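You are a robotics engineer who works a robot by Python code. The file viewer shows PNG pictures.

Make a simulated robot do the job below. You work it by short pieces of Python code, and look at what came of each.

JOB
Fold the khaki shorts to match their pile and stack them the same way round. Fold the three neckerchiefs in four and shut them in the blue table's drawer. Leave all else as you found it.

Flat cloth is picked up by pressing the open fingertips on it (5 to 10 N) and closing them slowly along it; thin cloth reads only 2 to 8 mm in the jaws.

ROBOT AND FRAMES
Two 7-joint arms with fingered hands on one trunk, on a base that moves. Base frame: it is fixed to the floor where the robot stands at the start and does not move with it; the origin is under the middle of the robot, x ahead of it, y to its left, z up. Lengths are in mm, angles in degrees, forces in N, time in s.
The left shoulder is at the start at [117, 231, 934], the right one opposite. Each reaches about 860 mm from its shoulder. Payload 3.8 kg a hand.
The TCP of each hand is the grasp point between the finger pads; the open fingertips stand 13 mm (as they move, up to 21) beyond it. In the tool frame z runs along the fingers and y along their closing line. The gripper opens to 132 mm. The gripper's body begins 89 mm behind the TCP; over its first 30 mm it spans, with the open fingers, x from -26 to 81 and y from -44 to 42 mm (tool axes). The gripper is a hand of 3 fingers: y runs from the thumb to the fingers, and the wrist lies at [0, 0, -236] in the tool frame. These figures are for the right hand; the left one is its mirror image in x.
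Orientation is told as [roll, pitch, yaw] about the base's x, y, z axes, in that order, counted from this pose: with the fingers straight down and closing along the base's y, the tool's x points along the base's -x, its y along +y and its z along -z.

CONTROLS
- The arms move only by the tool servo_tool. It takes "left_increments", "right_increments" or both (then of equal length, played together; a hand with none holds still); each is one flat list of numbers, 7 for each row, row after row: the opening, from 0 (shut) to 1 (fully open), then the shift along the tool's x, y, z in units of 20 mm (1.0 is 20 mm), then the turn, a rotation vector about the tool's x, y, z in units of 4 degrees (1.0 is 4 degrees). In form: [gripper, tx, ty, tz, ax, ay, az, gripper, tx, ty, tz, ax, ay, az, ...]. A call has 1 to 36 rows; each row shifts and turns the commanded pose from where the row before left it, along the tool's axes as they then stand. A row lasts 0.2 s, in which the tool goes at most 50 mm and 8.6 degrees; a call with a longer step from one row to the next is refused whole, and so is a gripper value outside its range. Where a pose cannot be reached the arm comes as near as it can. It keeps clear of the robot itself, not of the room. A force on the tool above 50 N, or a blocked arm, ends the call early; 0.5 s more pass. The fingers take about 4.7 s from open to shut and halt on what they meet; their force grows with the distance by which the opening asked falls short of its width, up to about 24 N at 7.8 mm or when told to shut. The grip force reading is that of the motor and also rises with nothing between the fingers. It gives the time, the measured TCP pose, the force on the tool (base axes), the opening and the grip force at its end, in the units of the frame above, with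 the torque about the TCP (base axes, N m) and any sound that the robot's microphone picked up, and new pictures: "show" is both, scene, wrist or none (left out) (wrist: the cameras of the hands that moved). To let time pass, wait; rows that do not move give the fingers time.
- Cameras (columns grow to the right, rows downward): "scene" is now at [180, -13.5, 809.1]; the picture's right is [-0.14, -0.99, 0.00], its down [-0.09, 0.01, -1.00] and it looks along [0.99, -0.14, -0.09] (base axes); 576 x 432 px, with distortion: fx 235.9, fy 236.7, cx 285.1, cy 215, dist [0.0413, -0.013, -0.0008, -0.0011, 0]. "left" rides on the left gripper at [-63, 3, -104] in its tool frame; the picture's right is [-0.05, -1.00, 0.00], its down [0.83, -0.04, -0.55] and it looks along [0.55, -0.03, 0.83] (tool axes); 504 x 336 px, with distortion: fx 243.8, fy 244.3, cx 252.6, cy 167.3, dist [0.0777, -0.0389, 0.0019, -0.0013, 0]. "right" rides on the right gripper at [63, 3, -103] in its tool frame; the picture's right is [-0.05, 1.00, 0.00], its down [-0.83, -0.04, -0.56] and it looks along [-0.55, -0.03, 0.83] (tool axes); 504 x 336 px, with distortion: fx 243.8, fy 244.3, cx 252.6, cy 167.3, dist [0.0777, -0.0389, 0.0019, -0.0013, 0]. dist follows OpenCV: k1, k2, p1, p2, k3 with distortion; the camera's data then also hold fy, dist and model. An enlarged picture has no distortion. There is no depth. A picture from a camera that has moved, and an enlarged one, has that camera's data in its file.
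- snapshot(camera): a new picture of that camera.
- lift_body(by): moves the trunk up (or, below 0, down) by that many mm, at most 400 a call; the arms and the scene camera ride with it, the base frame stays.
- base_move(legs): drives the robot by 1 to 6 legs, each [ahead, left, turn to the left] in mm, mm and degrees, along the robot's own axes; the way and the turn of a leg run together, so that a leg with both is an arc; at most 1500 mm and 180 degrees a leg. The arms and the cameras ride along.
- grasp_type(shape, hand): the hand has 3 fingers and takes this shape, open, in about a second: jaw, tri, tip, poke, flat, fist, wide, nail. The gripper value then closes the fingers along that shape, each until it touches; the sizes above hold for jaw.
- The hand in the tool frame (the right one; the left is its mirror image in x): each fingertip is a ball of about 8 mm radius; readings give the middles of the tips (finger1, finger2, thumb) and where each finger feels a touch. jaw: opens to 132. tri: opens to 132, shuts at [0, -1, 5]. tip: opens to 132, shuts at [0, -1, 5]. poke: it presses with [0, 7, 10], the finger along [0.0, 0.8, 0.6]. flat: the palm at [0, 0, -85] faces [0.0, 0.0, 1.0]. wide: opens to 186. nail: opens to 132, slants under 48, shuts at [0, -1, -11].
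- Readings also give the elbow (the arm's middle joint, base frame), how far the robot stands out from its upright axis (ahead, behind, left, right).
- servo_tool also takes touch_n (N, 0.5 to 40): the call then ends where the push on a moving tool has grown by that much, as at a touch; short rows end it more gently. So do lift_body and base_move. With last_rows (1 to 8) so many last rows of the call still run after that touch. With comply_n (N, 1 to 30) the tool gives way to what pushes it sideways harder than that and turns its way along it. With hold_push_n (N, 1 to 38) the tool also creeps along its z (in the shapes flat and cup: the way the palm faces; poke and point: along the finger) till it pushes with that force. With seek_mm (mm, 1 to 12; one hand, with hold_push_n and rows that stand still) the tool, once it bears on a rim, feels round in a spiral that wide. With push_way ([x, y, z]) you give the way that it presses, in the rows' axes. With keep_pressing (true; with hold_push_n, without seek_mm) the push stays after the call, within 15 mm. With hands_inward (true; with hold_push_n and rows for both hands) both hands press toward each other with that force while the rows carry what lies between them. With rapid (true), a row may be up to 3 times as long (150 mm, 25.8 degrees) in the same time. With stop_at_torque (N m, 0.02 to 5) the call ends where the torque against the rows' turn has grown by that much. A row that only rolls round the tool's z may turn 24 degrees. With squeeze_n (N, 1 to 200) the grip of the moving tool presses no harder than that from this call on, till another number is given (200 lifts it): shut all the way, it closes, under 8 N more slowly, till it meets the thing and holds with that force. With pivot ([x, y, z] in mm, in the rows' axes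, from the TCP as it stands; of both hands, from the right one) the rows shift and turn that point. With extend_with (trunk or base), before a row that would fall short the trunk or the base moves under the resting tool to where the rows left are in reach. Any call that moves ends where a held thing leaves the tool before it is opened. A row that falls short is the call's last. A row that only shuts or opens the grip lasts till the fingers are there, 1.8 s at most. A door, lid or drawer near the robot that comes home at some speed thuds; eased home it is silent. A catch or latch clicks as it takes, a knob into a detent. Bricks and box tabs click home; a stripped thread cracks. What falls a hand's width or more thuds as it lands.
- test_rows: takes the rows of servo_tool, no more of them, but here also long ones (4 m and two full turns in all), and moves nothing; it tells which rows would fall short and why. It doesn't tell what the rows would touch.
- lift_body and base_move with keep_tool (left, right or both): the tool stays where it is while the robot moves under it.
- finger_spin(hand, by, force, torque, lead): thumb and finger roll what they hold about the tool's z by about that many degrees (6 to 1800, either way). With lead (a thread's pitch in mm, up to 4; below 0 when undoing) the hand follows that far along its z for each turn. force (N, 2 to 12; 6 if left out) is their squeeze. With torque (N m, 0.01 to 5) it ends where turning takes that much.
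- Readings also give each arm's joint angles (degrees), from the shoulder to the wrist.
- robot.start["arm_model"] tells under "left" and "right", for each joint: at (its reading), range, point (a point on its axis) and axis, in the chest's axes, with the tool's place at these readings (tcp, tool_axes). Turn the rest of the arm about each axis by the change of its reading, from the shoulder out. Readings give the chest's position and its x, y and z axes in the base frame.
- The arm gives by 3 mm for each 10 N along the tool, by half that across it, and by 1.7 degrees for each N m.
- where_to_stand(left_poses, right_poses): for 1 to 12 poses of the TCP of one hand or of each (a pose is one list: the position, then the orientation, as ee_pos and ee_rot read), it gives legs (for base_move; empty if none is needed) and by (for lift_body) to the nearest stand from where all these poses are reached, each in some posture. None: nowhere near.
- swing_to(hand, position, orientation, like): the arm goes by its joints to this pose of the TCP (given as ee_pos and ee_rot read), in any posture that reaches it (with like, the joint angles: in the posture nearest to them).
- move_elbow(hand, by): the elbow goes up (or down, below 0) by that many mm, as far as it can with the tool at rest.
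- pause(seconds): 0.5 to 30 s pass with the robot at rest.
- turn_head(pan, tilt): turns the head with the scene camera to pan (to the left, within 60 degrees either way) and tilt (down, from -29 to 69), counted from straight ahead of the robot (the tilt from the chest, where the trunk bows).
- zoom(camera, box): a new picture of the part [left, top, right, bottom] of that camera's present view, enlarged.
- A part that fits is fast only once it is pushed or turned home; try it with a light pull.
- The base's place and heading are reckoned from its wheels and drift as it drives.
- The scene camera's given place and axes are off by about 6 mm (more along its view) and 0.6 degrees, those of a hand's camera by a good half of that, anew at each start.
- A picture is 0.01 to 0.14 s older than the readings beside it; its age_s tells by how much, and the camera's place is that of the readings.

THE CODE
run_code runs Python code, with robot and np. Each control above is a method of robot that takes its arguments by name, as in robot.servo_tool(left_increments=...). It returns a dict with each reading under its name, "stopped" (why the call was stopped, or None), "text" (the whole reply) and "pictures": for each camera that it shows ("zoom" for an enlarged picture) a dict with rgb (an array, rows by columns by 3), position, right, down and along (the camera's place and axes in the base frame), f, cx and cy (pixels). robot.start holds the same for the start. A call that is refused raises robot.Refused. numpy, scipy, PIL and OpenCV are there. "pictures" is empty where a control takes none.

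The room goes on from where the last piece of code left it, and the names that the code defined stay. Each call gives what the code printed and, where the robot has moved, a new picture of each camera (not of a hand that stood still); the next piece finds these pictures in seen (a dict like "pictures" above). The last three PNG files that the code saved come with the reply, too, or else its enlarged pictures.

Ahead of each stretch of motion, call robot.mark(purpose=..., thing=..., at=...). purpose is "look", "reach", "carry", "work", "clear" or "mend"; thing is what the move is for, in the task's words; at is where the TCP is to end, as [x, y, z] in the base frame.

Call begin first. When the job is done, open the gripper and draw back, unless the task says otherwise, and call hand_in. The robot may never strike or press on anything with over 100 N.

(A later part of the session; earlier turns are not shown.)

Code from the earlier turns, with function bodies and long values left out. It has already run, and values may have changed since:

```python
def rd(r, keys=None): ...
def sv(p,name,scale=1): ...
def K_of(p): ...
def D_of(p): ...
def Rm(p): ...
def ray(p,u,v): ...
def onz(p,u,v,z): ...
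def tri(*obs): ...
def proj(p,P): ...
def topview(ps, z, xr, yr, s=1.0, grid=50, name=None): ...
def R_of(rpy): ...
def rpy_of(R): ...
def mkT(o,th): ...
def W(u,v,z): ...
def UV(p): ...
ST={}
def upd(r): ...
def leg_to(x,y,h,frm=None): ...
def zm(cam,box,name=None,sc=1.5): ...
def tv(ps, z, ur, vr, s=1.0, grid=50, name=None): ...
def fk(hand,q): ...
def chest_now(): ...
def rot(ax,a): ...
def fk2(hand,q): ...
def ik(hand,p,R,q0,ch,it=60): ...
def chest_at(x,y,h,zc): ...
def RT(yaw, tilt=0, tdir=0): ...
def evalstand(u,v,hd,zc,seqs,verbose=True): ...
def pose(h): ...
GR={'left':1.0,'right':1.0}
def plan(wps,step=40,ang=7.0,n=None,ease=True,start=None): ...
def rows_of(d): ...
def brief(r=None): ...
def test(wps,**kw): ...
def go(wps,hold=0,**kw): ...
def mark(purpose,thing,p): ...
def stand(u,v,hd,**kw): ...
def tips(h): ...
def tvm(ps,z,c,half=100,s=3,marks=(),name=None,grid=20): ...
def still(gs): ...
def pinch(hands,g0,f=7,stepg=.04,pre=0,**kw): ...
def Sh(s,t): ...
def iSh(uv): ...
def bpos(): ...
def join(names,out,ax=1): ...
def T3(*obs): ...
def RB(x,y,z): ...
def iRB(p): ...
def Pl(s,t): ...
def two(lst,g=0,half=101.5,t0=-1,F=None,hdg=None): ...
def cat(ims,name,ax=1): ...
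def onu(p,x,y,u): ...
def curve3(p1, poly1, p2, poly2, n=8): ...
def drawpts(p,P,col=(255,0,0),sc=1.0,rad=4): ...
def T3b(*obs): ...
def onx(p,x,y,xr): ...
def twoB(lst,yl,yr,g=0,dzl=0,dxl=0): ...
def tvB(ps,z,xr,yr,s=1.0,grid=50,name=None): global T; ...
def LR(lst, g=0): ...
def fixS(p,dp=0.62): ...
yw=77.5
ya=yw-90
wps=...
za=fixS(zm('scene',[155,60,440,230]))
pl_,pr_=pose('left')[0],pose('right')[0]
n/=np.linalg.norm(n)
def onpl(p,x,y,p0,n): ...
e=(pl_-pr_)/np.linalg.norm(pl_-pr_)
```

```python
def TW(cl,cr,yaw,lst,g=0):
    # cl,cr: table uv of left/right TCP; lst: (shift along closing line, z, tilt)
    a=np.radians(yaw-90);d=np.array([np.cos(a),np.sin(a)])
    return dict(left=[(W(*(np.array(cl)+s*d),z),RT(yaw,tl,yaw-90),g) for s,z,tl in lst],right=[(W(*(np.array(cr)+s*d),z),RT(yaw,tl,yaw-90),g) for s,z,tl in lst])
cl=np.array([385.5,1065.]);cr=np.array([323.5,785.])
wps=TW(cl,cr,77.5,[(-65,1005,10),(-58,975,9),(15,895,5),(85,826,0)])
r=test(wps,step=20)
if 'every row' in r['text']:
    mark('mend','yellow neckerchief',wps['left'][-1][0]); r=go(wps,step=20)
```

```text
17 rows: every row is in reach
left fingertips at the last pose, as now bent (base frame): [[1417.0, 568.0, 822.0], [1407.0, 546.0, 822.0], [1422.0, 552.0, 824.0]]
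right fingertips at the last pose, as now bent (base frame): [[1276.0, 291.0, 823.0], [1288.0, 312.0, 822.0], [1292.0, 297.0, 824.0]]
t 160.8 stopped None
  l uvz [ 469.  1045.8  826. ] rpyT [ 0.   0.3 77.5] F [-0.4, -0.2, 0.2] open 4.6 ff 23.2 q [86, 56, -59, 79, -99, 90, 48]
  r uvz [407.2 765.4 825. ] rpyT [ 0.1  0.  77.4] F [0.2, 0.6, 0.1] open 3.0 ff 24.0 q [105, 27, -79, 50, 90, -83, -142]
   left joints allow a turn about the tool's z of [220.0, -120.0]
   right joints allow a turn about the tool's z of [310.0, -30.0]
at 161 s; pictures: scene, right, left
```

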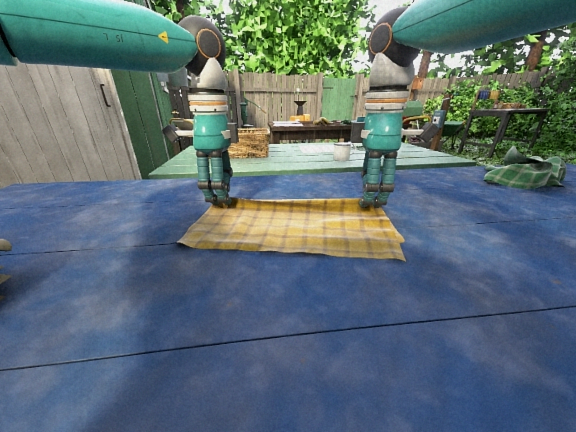

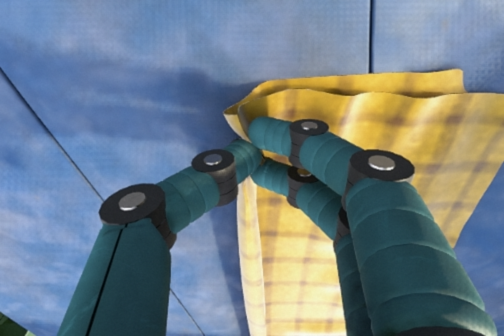

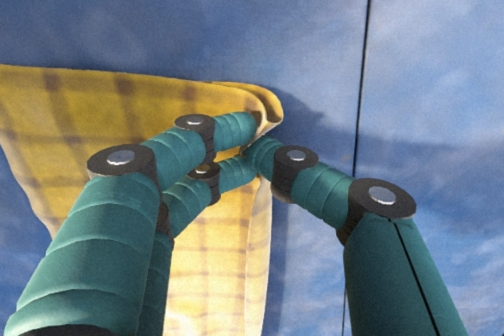

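```python
r=upd(robot.servo_tool(left_increments=still([.2]),right_increments=still([.2])));GR.update(left=.2,right=.2)
wps=dict(left=[(W(480,1043,850),RT(77.5),.22),(W(440,1058,905),RT(77.5),.22),(W(350,1085,905),RT(77.5),.22)],right=[(W(416,763,850),RT(77.5),.22),(W(375,773,905),RT(77.5),.22),(W(275,795,905),RT(77.5),.22)])
mark('mend','yellow neckerchief',wps['left'][-1][0]); r=go(wps,step=28)
S17,R17,L17=seen['scene'],seen['right'],seen['left']
```

```text
t 164.3 stopped None
  l uvz [ 349.9 1084.4  905.4] rpyT [ 0.   0.1 77.5] F [-0.3, -0.2, 0.1] open 28.2 ff 0.0 q [84, 72, -52, 114, -90, 96, 69]
  r uvz [274.1 794.9 905.2] rpyT [-0.2  0.2 77.4] F [0.2, 0.0, -0.4] open 27.8 ff 0.1 q [109, 48, -76, 99, 94, -87, -114]
   left joints allow a turn about the tool's z of [240.0, -100.0]
   right joints allow a turn about the tool's z of [290.0, -50.0]
at 164 s; pictures: scene, right, left
```

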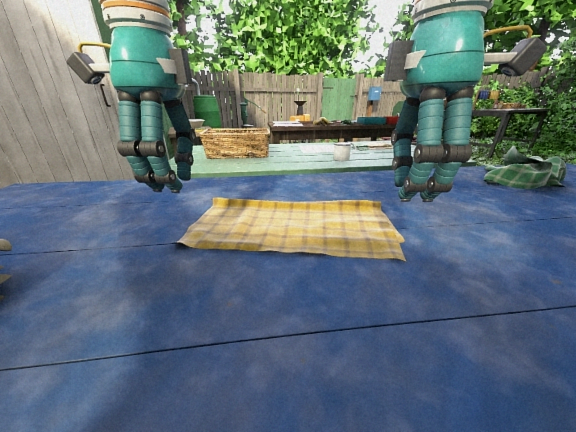

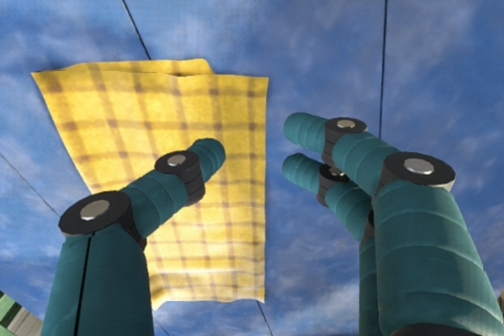

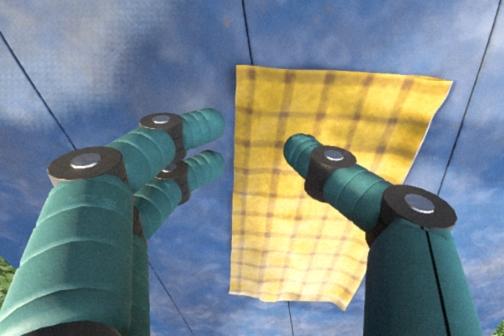

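```python
S17,R17,L17=seen['scene'],seen['right'],seen['left']
tv([L17],806,(220,520),(720,1140),s=1.8,name='_a.png');tv([R17],806,(220,520),(720,1140),s=1.8,name='_b.png');join(['_a.png','_b.png'],'t.png')
cat([zm('scene',[165,210,235,262]),zm('scene',[355,215,425,267])],'b.png')
cat([zm('left',[180,30,330,160]),zm('right',[170,30,320,160])],'c.png')
```

```text
at 164 s; pictures: t.png, b.png, c.png
```

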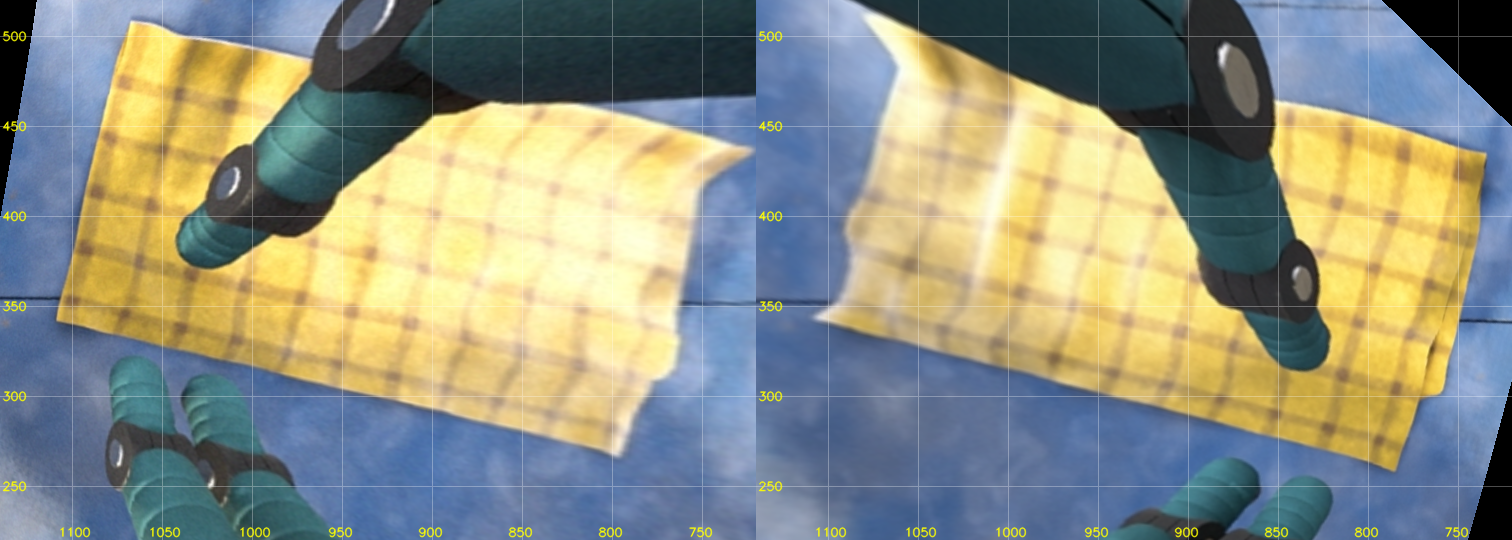

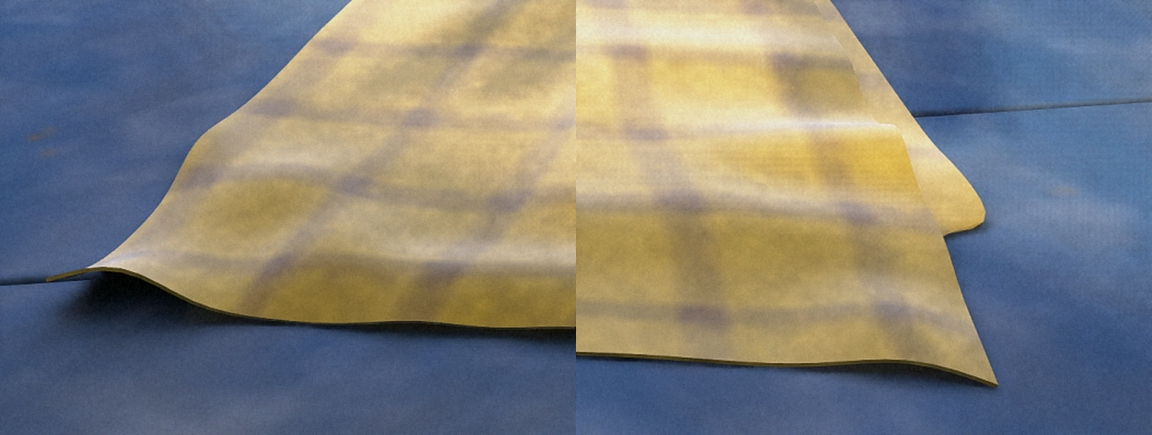

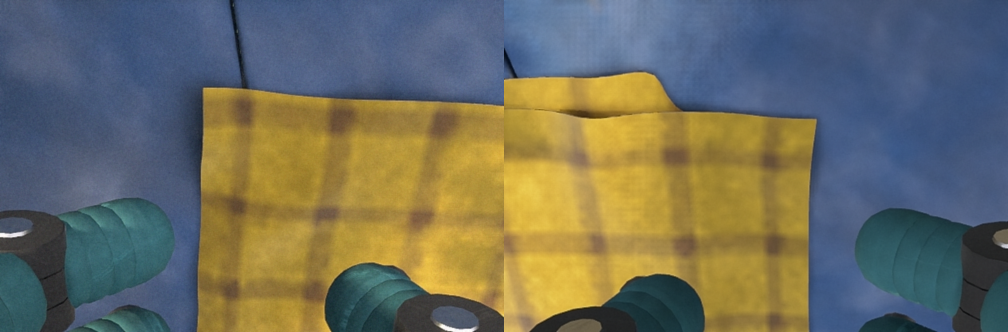

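```python
zr=zm('right',[20,40,290,220])
def fingerpose(pin,th,z):
    pin=np.array(pin,float);th=np.array(th,float);d=th-pin;L=np.linalg.norm(d);a=np.sqrt(L*L-144)/2
    psi=np.degrees(np.arctan2(d[1],d[0]))+90+np.degrees(np.arctan2(12,2*a))
    R=RT(psi);p=W(*th,z)+R[:,1]*a;return p,R,(2*a-16.5)/132
p0,R0_,g0=fingerpose((312,763),(392,768),835);print(UV(p0),g0)
mk=[UV(p0+R0_@np.array(t)) for t in([12,40,0],[-12,40,0],[0,-40,0])];print(mk)
_=tvm([R17,zr],806,(350,780),half=100,s=4.5,marks=mk,name='t.png',grid=20)
```

```text
[353.3 759.6 835. ] 0.47539969851741104
[array([316.7, 739.5, 835. ]), array([311.6, 762.9, 835. ]), array([392.4, 768.1, 835. ])]
at 164 s; pictures: t.png
```

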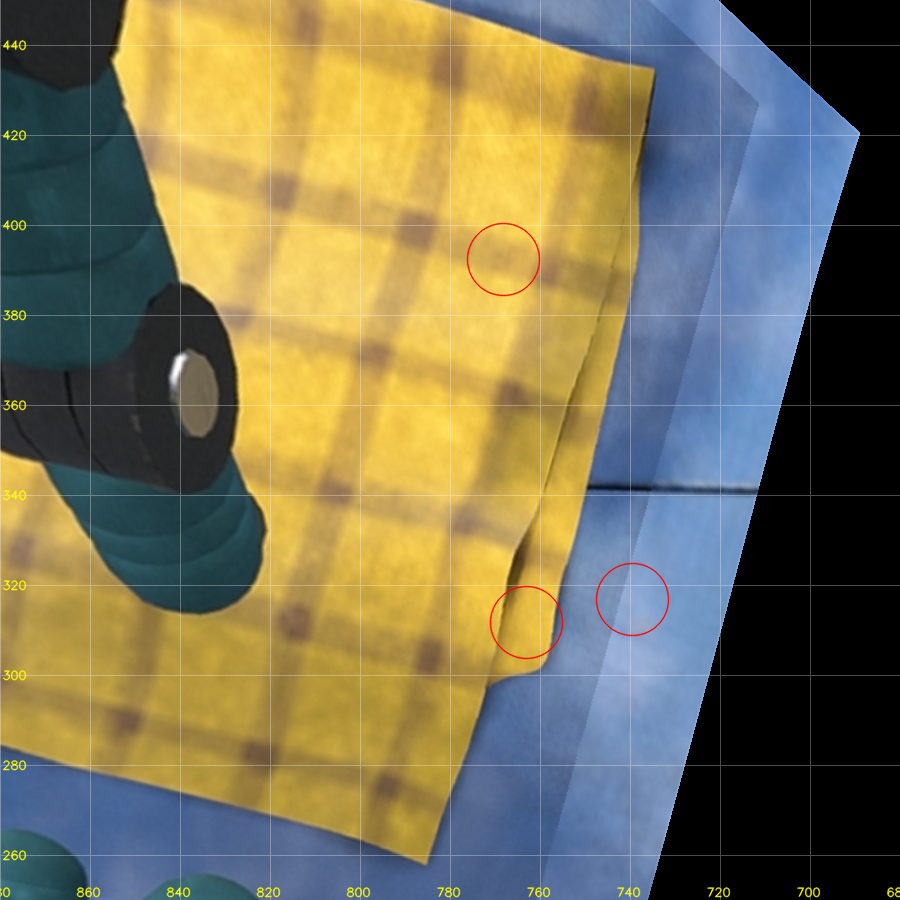

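```python
pin=(310,761.);p0,R0_,g0=fingerpose(pin,(390,767),826)
wps=dict(right=[(W(335,768,865),RT(96),g0),(p0,R0_,g0)])
r=test(wps,step=20)
if 'every row' in r['text']:
    mark('mend','yellow neckerchief',p0); r=go(wps,step=20,hold=1)
    zr=zm('right',[120,50,400,230]);Rr=robot.snapshot(camera='right')['pictures']['right']
    _=tvm([Rr,zr],805,(350,780),half=80,s=5,marks=[UV(t) for t in tips('right')],name='t.png',grid=20);print([UV(t) for t in tips('right')])
```

```text
8 rows: every row is in reach
right fingertips at the last pose, as now bent (base frame): [[1209.0, 295.0, 819.0], [1211.0, 319.0, 819.0], [1256.0, 306.0, 821.0]]
t 166.3 stopped None
  l uvz [ 350.1 1084.   905.6] rpyT [ 0.   0.1 77.5] F [-0.1, -0.4, -0.2] open 28.2 ff 0.0 q [84, 72, -52, 114, -90, 96, 68]
  r uvz [351.4 758.2 825. ] rpyT [ 2.00e-01 -1.00e-01  1.03e+02] F [-0.1, 0.4, -0.1] open 61.6 ff 0.1 q [103, 39, -80, 74, 90, -82, -156]
   right joints allow a turn about the tool's z of [330.0, -10.0]
[array([315.9, 737.2, 819.1]), array([310.5, 760.6, 818.9]), array([390. , 766.7, 821.6])]
at 166 s; pictures: scene, right, t.png
```

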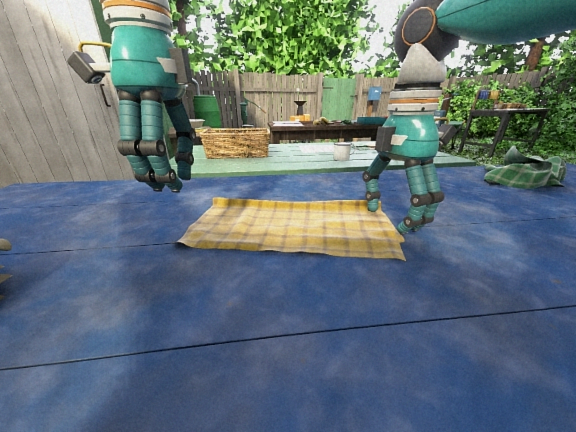

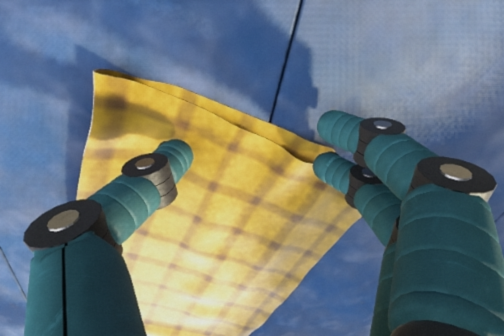

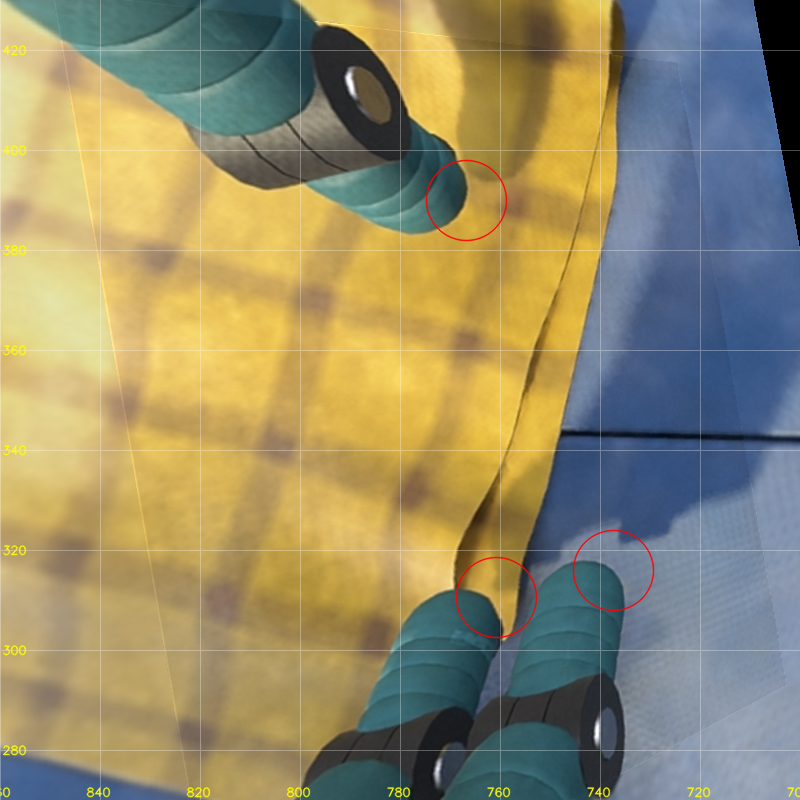

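```python
p,R=pose('right');M0=np.array(ST['right_moment']);F0=np.array(ST['right_wrist_force'])
R1_=R@rot([1,0,0],np.radians(-0.9))
print('thumb dz',(R1_@np.array([0,-40,0]))[2]-(R@np.array([0,-40,0]))[2])
r=go(dict(right=[(p+[0,0,-6],R1_,g0)]),n=1)
r=upd(robot.servo_tool(right_increments=still([g0]*5),hold_push_n=6));brief(r)
p,R=pose('right');F=np.array(ST['right_wrist_force'])-F0;M=np.array(ST['right_moment'])-M0
cop=np.array([-M[1]/F[2],M[0]/F[2],0])*1000;print('centre of pressure in tool axes',(R.T@cop).round(1),ST['right_fingertips'])
```

```text
thumb dz -0.6282706824664519
t 166.9 stopped None
  l uvz [ 350.3 1084.1  905.3] rpyT [ 0.1  0.1 77.5] F [0.0, -0.2, -0.3] open 28.2 ff 0.0 q [84, 72, -52, 114, -90, 96, 68]
  r uvz [352.4 757.9 819.6] rpyT [  0.7  -0.3 103. ] F [0.2, 0.0, -0.1] open 61.6 ff 0.0 q [103, 38, -80, 72, 90, -82, -157]
   right joints allow a turn about the tool's z of [330.0, -10.0]
t 168.3 stopped None
  l uvz [ 349.8 1084.1  905.2] rpyT [ 0.1  0.1 77.5] F [-0.4, 0.0, -0.3] open 28.2 ff 0.2 q [84, 72, -52, 114, -90, 96, 68]
  r uvz [352.2 759.  815.4] rpyT [ 8.000e-01 -1.000e-01  1.028e+02] F [-0.2, -0.8, 5.9] open 61.9 ff 0.1 q [102, 38, -80, 72, 89, -82, -157]
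   left_mean force [-0.26, -0.07, -0.29]
   right_mean force [-0.39, -0.4, 4.22]
   right joints allow a turn about the tool's z of [330.0, -10.0]
centre of pressure in tool axes [ -7.3 -18.1  -0.2] [[12.5, 39.3, 6.0], [-11.5, 39.5, 4.8], [0.4, -39.6, 3.3]]
at 168 s; pictures: scene, right
```

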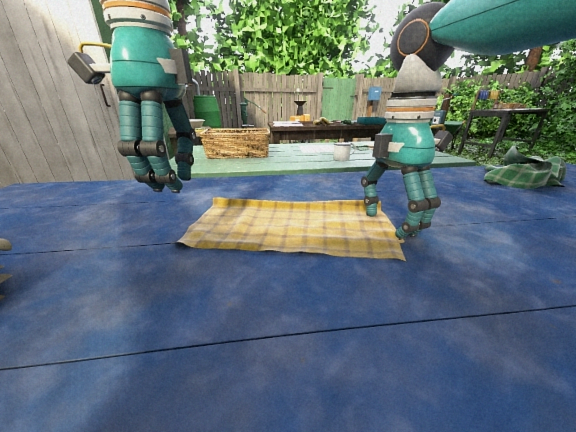

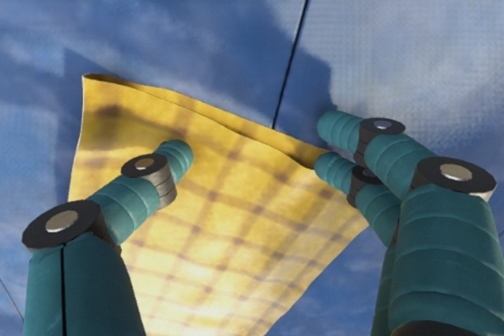

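```python
p,R=pose('right');tp=[UV(t) for t in tips('right')];pin=tp[1][:2];th0=tp[2][:2]
pa,Ra,ga=fingerpose(pin,th0,p[2]);d=[(p,R,g0)];Roff=Ra.T@R
for k in range(1,8):
    pk,Rk,gk=fingerpose(pin,th0+np.array([27,-8.])*k/7,p[2])
    d.append((pk+(p-pa),Rk@Roff@rot([1,0,0],np.radians(0.5)),g0+gk-ga))
rows=rows_of(d);print(np.round(rows,2).reshape(-1,7))
r=upd(robot.servo_tool(right_increments=rows+still([d[-1][2]]),hold_push_n=6));GR['right']=d[-1][2];brief(r);print([UV(t) for t in tips('right')])
cat([zm('scene',[340,180,440,270]),zm('right',[10,30,420,300])],'a.png')
```

```text
[[ 0.5   0.05 -0.08 -0.    0.13 -0.    0.34]
 [ 0.53  0.05 -0.08 -0.    0.   -0.    0.31]
 [ 0.56  0.05 -0.08 -0.    0.   -0.    0.29]
 [ 0.59  0.04 -0.09 -0.    0.   -0.    0.26]
 [ 0.62  0.04 -0.09 -0.    0.   -0.    0.24]
 [ 0.65  0.04 -0.09 -0.    0.   -0.    0.23]
 [ 0.68  0.04 -0.09 -0.    0.   -0.    0.21]]
t 170.4 stopped None
  l uvz [ 350.  1084.2  905.5] rpyT [ 0.1  0.1 77.5] F [-0.3, 0.0, -0.3] open 28.2 ff 0.0 q [84, 72, -52, 114, -90, 96, 68]
  r uvz [365.  755.  813.9] rpyT [ 0.5 -0.5 95.7] F [0.9, -0.1, 5.2] open 92.6 ff 6.5 q [102, 36, -79, 68, 90, -82, -153]
   right joints allow a turn about the tool's z of [320.0, -20.0]
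[array([313.7, 737.4, 808.7]), array([307. , 761.7, 809.3]), array([421.4, 760.7, 810.8])]
at 170 s; pictures: scene, right, a.png
```

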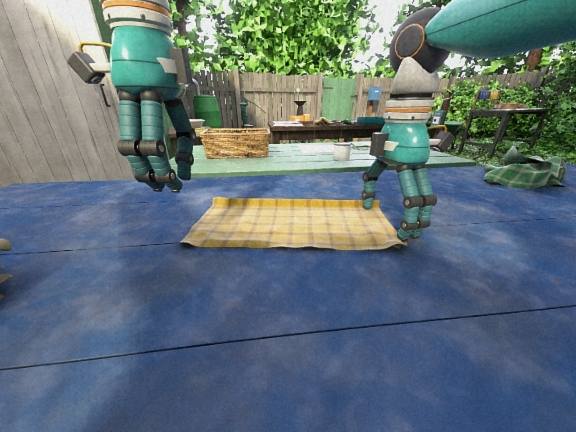

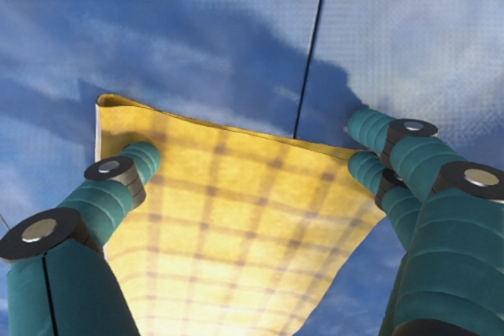

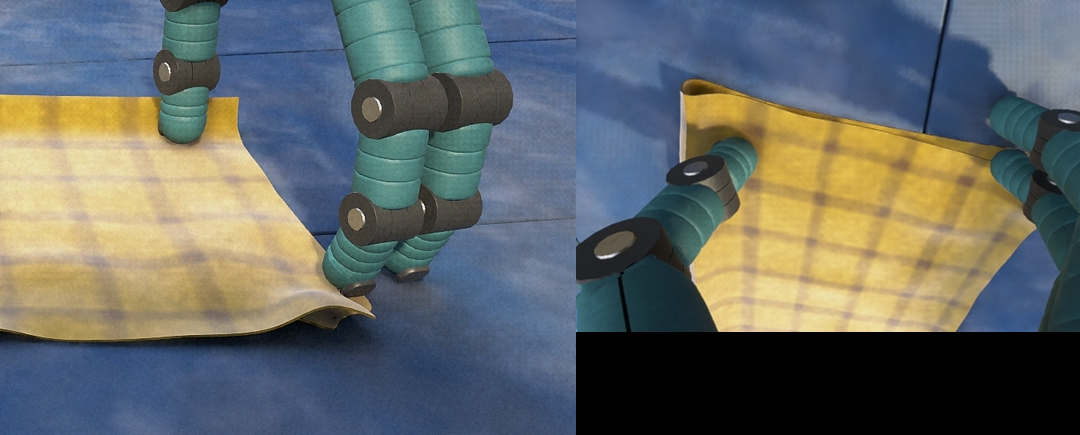

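```python
p,R=pose('right');pl_,Rl_=pose('left')
wps=dict(right=[(p+[0,0,35],R,GR['right']),(W(345,735,920),RT(86),.5),(W(300,700,1010),RT(70,6,-20),.36)],left=[(pl_+[0,0,12],Rl_,.3),(W(355,1075,950),RT(74),.36),(W(365,1060,1010),RT(70,6,-20),.36)])
mark('clear','yellow neckerchief',wps['right'][-1][0]); r=go(wps,step=30)
S18,R18,L18=seen['scene'],robot.snapshot(camera='right')['pictures']['right'],robot.snapshot(camera='left')['pictures']['left']
tv([L18],806,(220,540),(700,1140),s=1.7,name='_a.png');tv([R18],806,(220,540),(700,1140),s=1.7,name='_b.png');join(['_a.png','_b.png'],'t.png')
_=zm('scene',[160,180,425,275],'a.png',2.0)
g18=zm('scene',[475,135,575,205],'b.png',1.6)
```

```text
t 171.6 stopped stopped in row 3 (right hand): the held thing left the tool; the commanded pose is now the measured one
  l uvz [ 351.4 1083.1  925.4] rpyT [ 0.1  0.1 76.5] F [-0.6, 0.1, -0.6] open 46.4 ff 0.0 q [86, 72, -51, 113, -87, 98, 68]
  r uvz [361.6 751.7 865.4] rpyT [ 0.3 -0.1 92.7] F [-0.5, -0.3, 0.1] open 64.2 ff 0.0 q [106, 39, -77, 71, 91, -86, -148]
   left joints allow a turn about the tool's z of [240.0, -100.0]
   right joints allow a turn about the tool's z of [320.0, -20.0]
   stopped in row 3 (right hand) the held thing left the tool; the commanded pose is now the measured one
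at 172 s; pictures: scene, right, left, t.png, a.png, b.png
```

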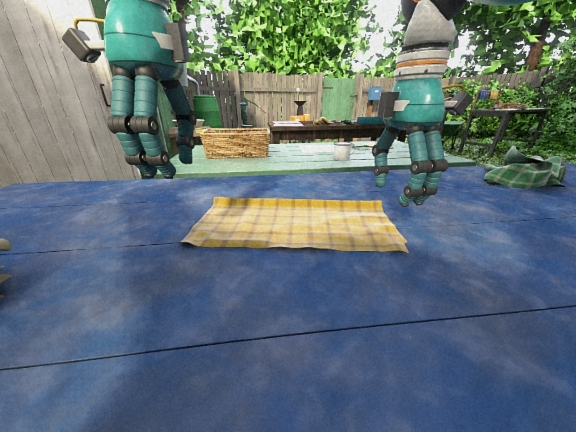

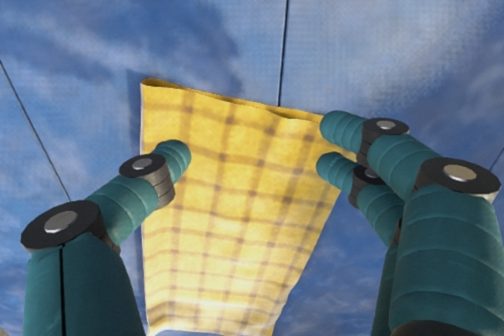

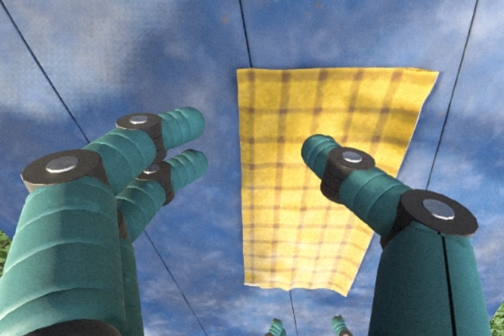

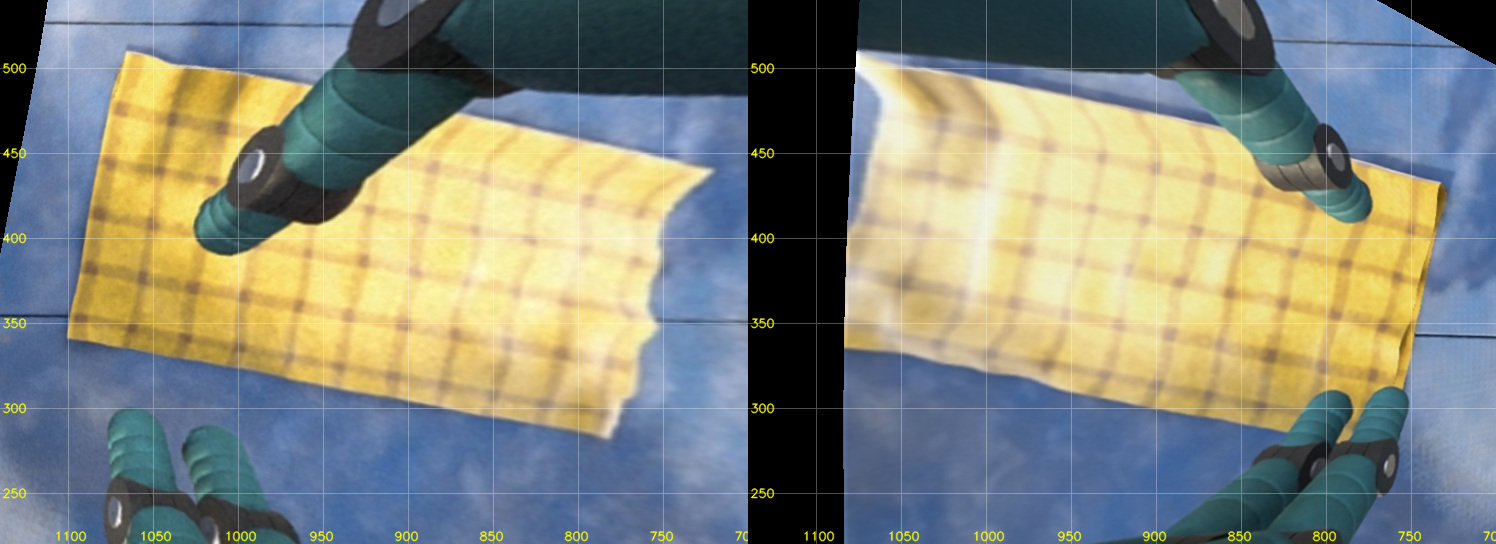

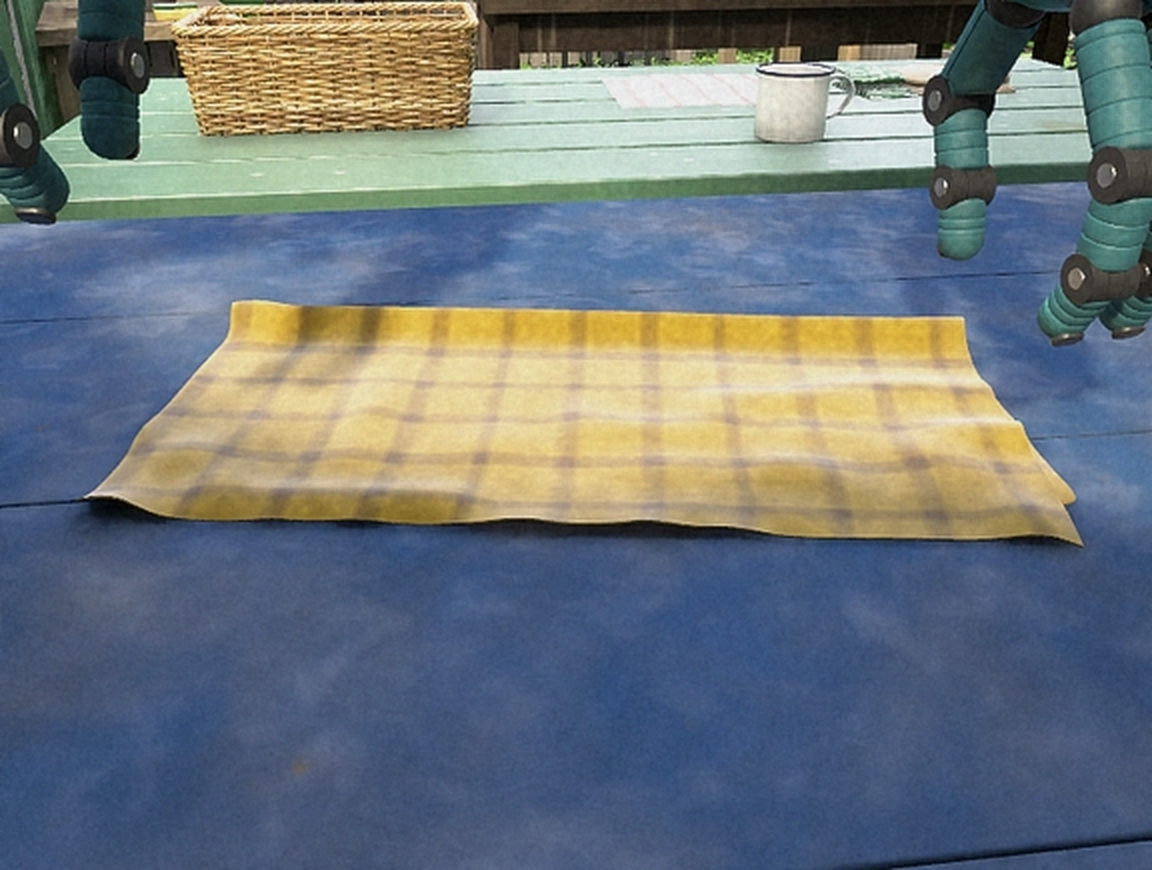

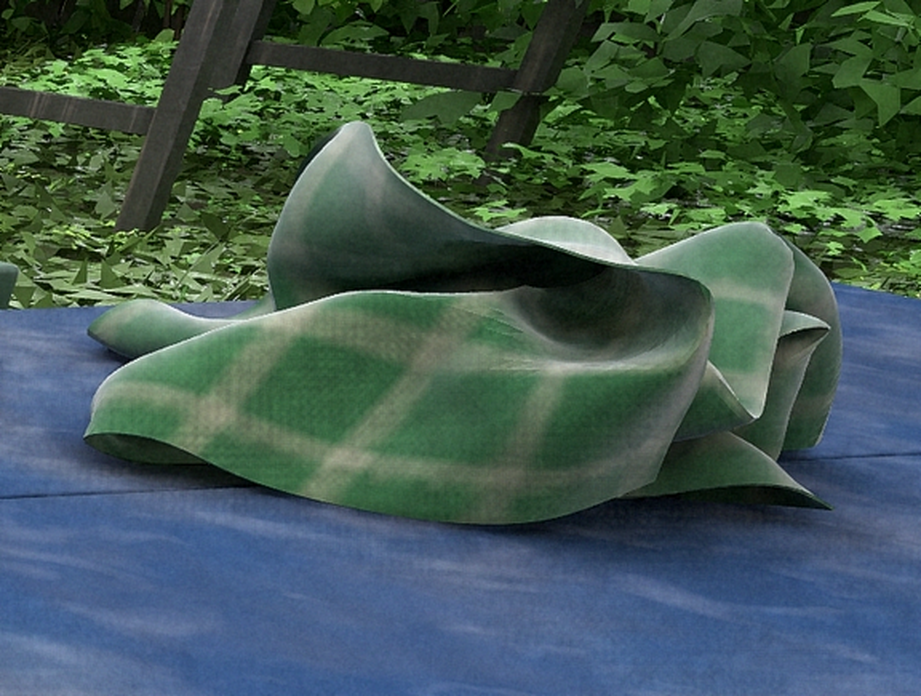

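```python
GR.update(left=.36,right=.48)
hd=bpos()[2]
wps=dict(right=[(RB(520,-110,1030),RT(90+hd,8,hd),.36)],left=[(RB(480,170,1030),RT(90+hd,8,hd),.36)])
mark('clear','yellow neckerchief',wps['right'][-1][0]); r=go(wps,step=35)
mark('reach','green neckerchief',W(470,330,900))
r=stand(-175,470,0);brief()
r=upd(robot.turn_head(pan=0,tilt=22))
```

```text
t 173.8 stopped None
  l uvz [ 344.9 1017.2 1030.4] rpyT [-8.2  0.1 69.8] F [-0.1, -0.3, -0.1] open 46.4 ff 0.0 q [107, 67, -56, 111, -83, 101, 70]
  r uvz [ 285.2  740.6 1030.5] rpyT [-8.   0.1 69.8] F [0.3, 0.1, -0.2] open 46.9 ff 0.0 q [117, 57, -69, 98, 98, -96, -112]
   left joints allow a turn about the tool's z of [240.0, -100.0]
   right joints allow a turn about the tool's z of [290.0, -60.0]
base [-180.2  462.7] 0.0 None
  l uvz [ 299.7  628.4 1030.2] rpyT [-8.  0. 90.] F [-0.6, -0.1, -0.4] open 46.4 ff 0.1 q [107, 67, -56, 111, -83, 102, 70]
  r uvz [ 339.4  348.5 1030.2] rpyT [-8.   0.1 90.1] F [0.2, -0.2, 0.0] open 46.9 ff 0.1 q [117, 57, -69, 98, 98, -96, -112]
at 180 s; pictures: scene, right, left
```

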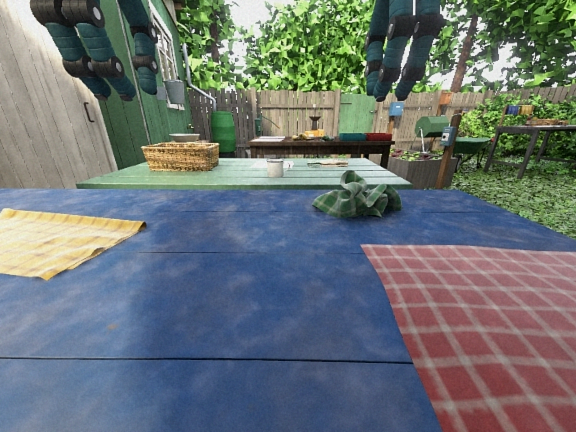

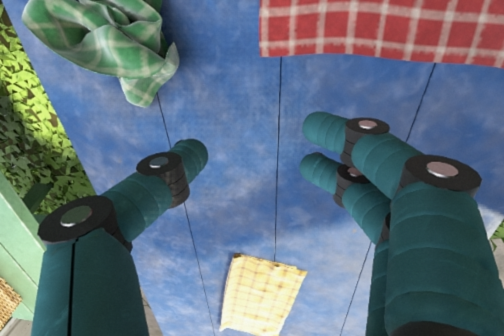

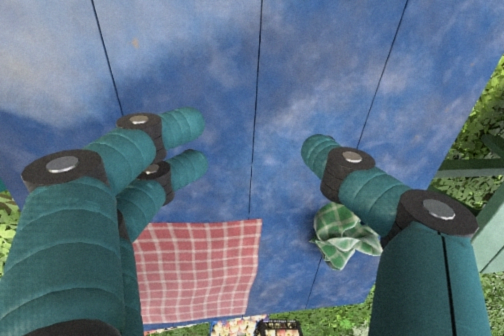

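```python
S19,R19,L19=fixS(seen['scene']),seen['right'],seen['left']
gs=fixS(zm('scene',[305,160,410,230],'a.png',1.9));gr_=zm('right',[10,0,190,120],'b.png',1.9);gl_=zm('left',[300,190,395,280],'c.png',1.9)
```

```text
at 180 s; pictures: a.png, b.png, c.png
```

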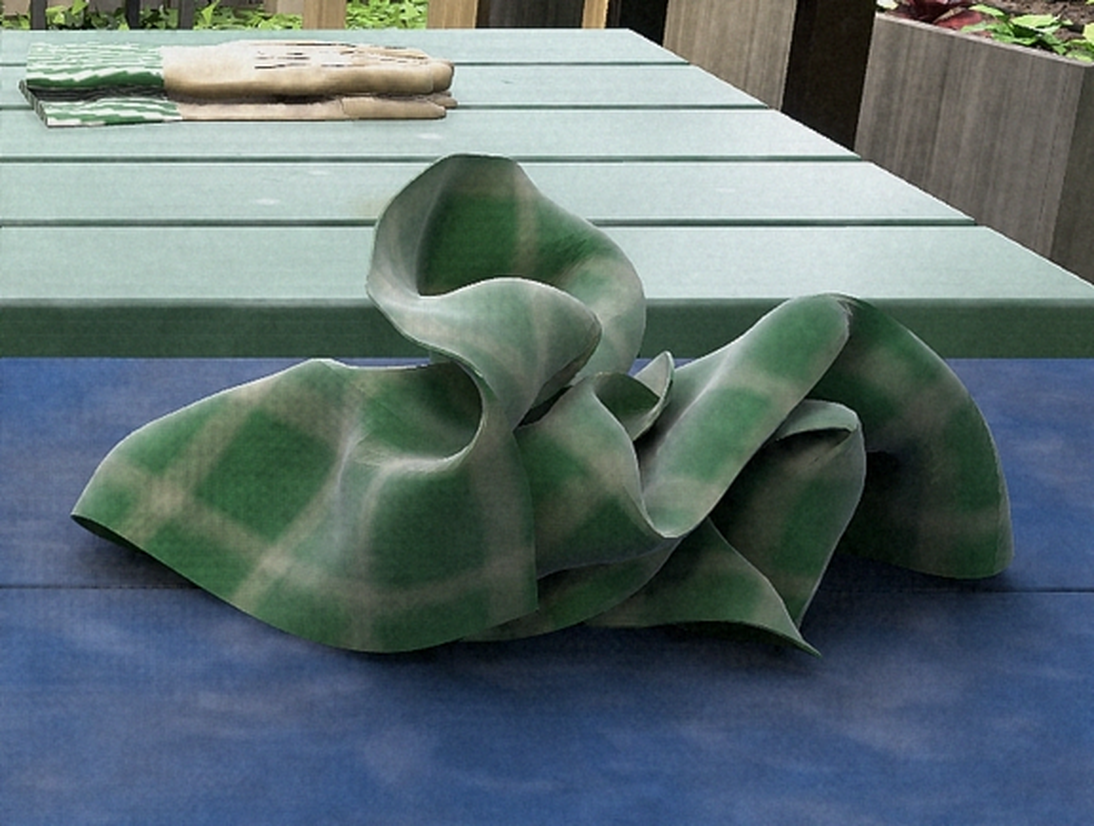

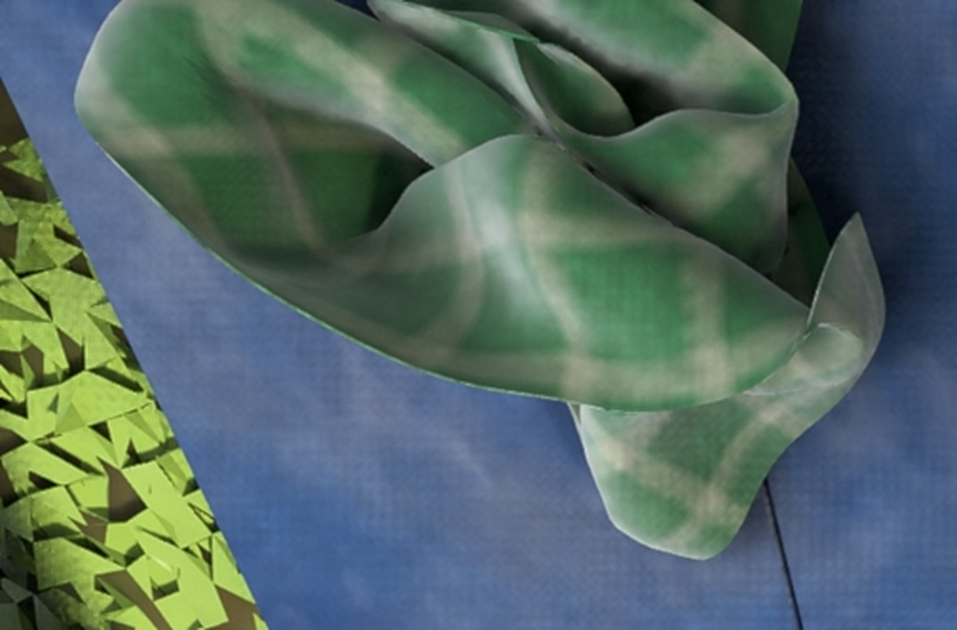

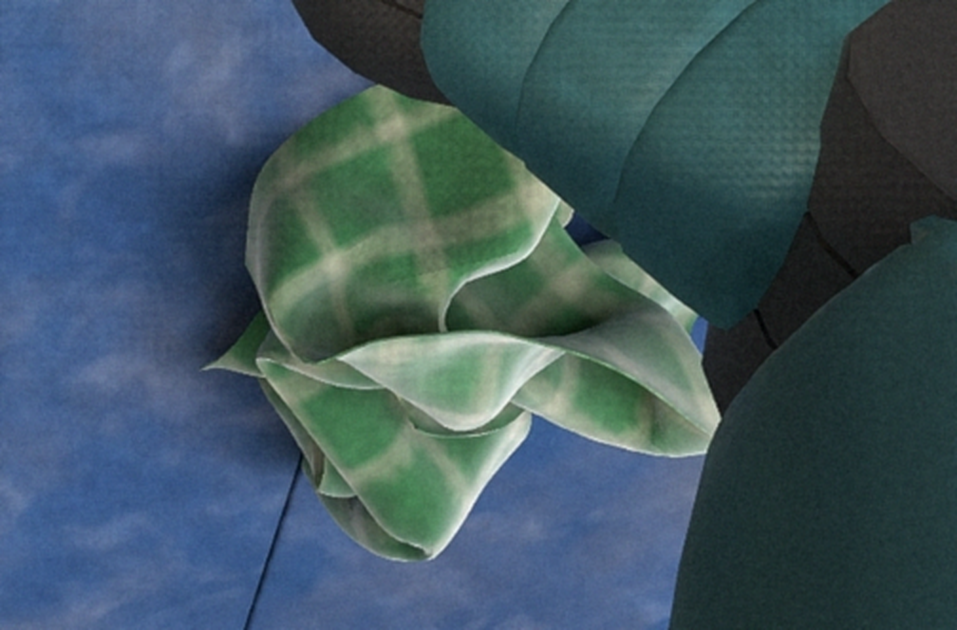

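```python
k=1.9
print('P',T3((gs,537/k,611/k),(gr_,858/k,213/k)))
print('Q',T3((gs,820/k,655/k),(gl_,203/k,368/k)),UV(onz(gl_,203/k,368/k,804)),UV(onz(gs,820/k,655/k,804)))
print('Q edge up',UV(onz(gs,710/k,518/k,825)),onu(gs,710/k,518/k,490),'Q edge left',UV(onz(gs,590/k,625/k,805)))
print('front fold',T3((gs,668/k,537/k),(gr_,795/k,105/k),(gl_,260/k,360/k)))
print('left tip',T3((gs,72/k,516/k),(gr_,708/k,557/k)))
print('top',T3((gs,470/k,155/k),(gr_,78/k,110/k)))
```

```text
P (array([461.3, 319.1, 817.9]), [2.2, 2.2])
Q (array([476.6, 257.2, 798.1]), [4.2, 4.2]) [471.1 271.5 804. ] [470.7 257.4 804. ]
Q edge up [492.1 274.3 825. ] [490.  275.1 825.7] Q edge left [484.3 298.4 805. ]
front fold (array([471.6, 296.5, 826.1]), [6.7, 4.4, 5.5])
left tip (array([524.2, 400.4, 815.7]), [2.2, 2.2])
top (array([592.2, 296.7, 876.7]), [5.5, 5.5])
at 180 s; pictures: none, as the robot has not moved
```

```python
wps=dict(right=[(W(420,290,965),RT(115,4,0),.22),(W(472,262,885),RT(135),.22)])
r=test(dict(right=wps['right']+[(W(476,268,816),RT(135),.22)]))
if 'every row' in r['text']:
    mark('reach','green neckerchief',W(476,268,816)); r=go(wps)
    R20=robot.snapshot(camera='right')['pictures']['right'];zr=zm('right',[120,20,380,200],'a.png',1.7)
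    _=tvm([R20,zr],806,(480,270),half=80,s=4.5,marks=[UV(t) for t in tips('right')],name='t.png',grid=20)
```

```text
10 rows: right hand would fall short: row 6, 7, 8, 9 (row 6: joint 7 at its end (1 is at the shoulder); short by 8.0 mm and 2.0 degrees; another posture of the arm reaches the last pose; with extend_with the robot looks for a place from which the rows are in reach)
right fingertips at the last pose, as now bent (base frame): [[1205.0, -226.0, 811.0], [1193.0, -205.0, 811.0], [1254.0, -184.0, 812.0]]
at 180 s; pictures: scene
```

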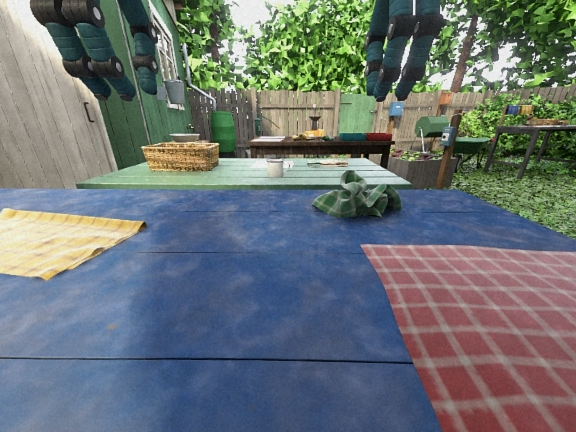

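```python
wps=dict(right=[(W(420,290,965),RT(108,4,0),.22),(W(470,262,885),RT(122),.22)])
r=test(dict(right=wps['right']+[(W(478,270,816),RT(122),.22)]))
if 'every row' in r['text']:
    mark('reach','green neckerchief',W(476,268,816)); r=go(wps)
    R20=robot.snapshot(camera='right')['pictures']['right'];zr=zm('right',[120,20,380,200],'a.png',1.7)
    _=tvm([R20,zr],806,(480,270),half=80,s=4.5,marks=[UV(t) for t in tips('right')],name='t.png',grid=20)
```

```text
9 rows: right hand would fall short: row 6, 7, 8 (row 6: joint 7 at its end (1 is at the shoulder); short by 6.0 mm and 1.0 degrees; another posture of the arm reaches the last pose; with extend_with the robot looks for a place from which the rows are in reach)
right fingertips at the last pose, as now bent (base frame): [[1202.0, -219.0, 811.0], [1195.0, -196.0, 811.0], [1260.0, -188.0, 812.0]]
at 180 s; pictures: scene
```

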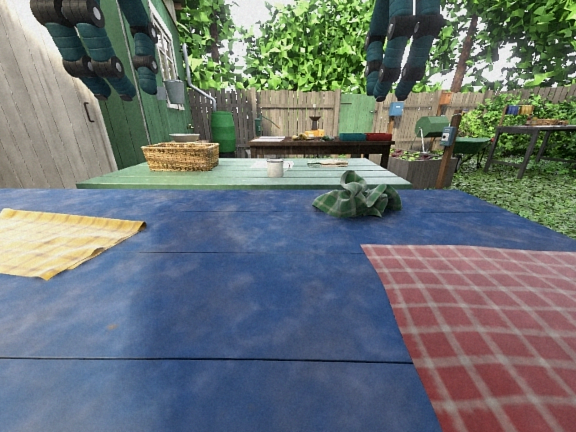

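```python
wps=dict(right=[(W(420,295,965),RT(98,4,0),.22),(W(468,268,880),RT(105),.22)])
r=test(dict(right=wps['right']+[(W(478,272,816),RT(105),.22)]))
if 'every row' in r['text']:
    mark('reach','green neckerchief',W(476,272,816)); r=go(wps)
    R20=robot.snapshot(camera='right')['pictures']['right'];zr=zm('right',[120,20,380,200],'a.png',1.7)
    _=tvm([R20,zr],806,(480,270),half=80,s=4.5,marks=[UV(t) for t in tips('right')],name='t.png',grid=20)
```

```text
9 rows: every row is in reach
right fingertips at the last pose, as now bent (base frame): [[1197.0, -208.0, 811.0], [1197.0, -184.0, 811.0], [1261.0, -196.0, 812.0]]
t 182.1 stopped None
  l uvz [ 300.   628.5 1030.1] rpyT [-8.  0. 90.] F [-0.2, -0.3, -0.6] open 46.4 ff 0.0 q [107, 67, -56, 111, -83, 102, 69]
  r uvz [467.6 267.8 879.7] rpyT [-0.000e+00 -1.000e-01  1.049e+02] F [-0.2, 0.2, -0.1] open 28.2 ff 0.1 q [104, 45, -74, 56, 92, -88, -161]
   right joints allow a turn about the tool's z of [330.0, -10.0]
at 182 s; pictures: scene, right, a.png, t.png
```

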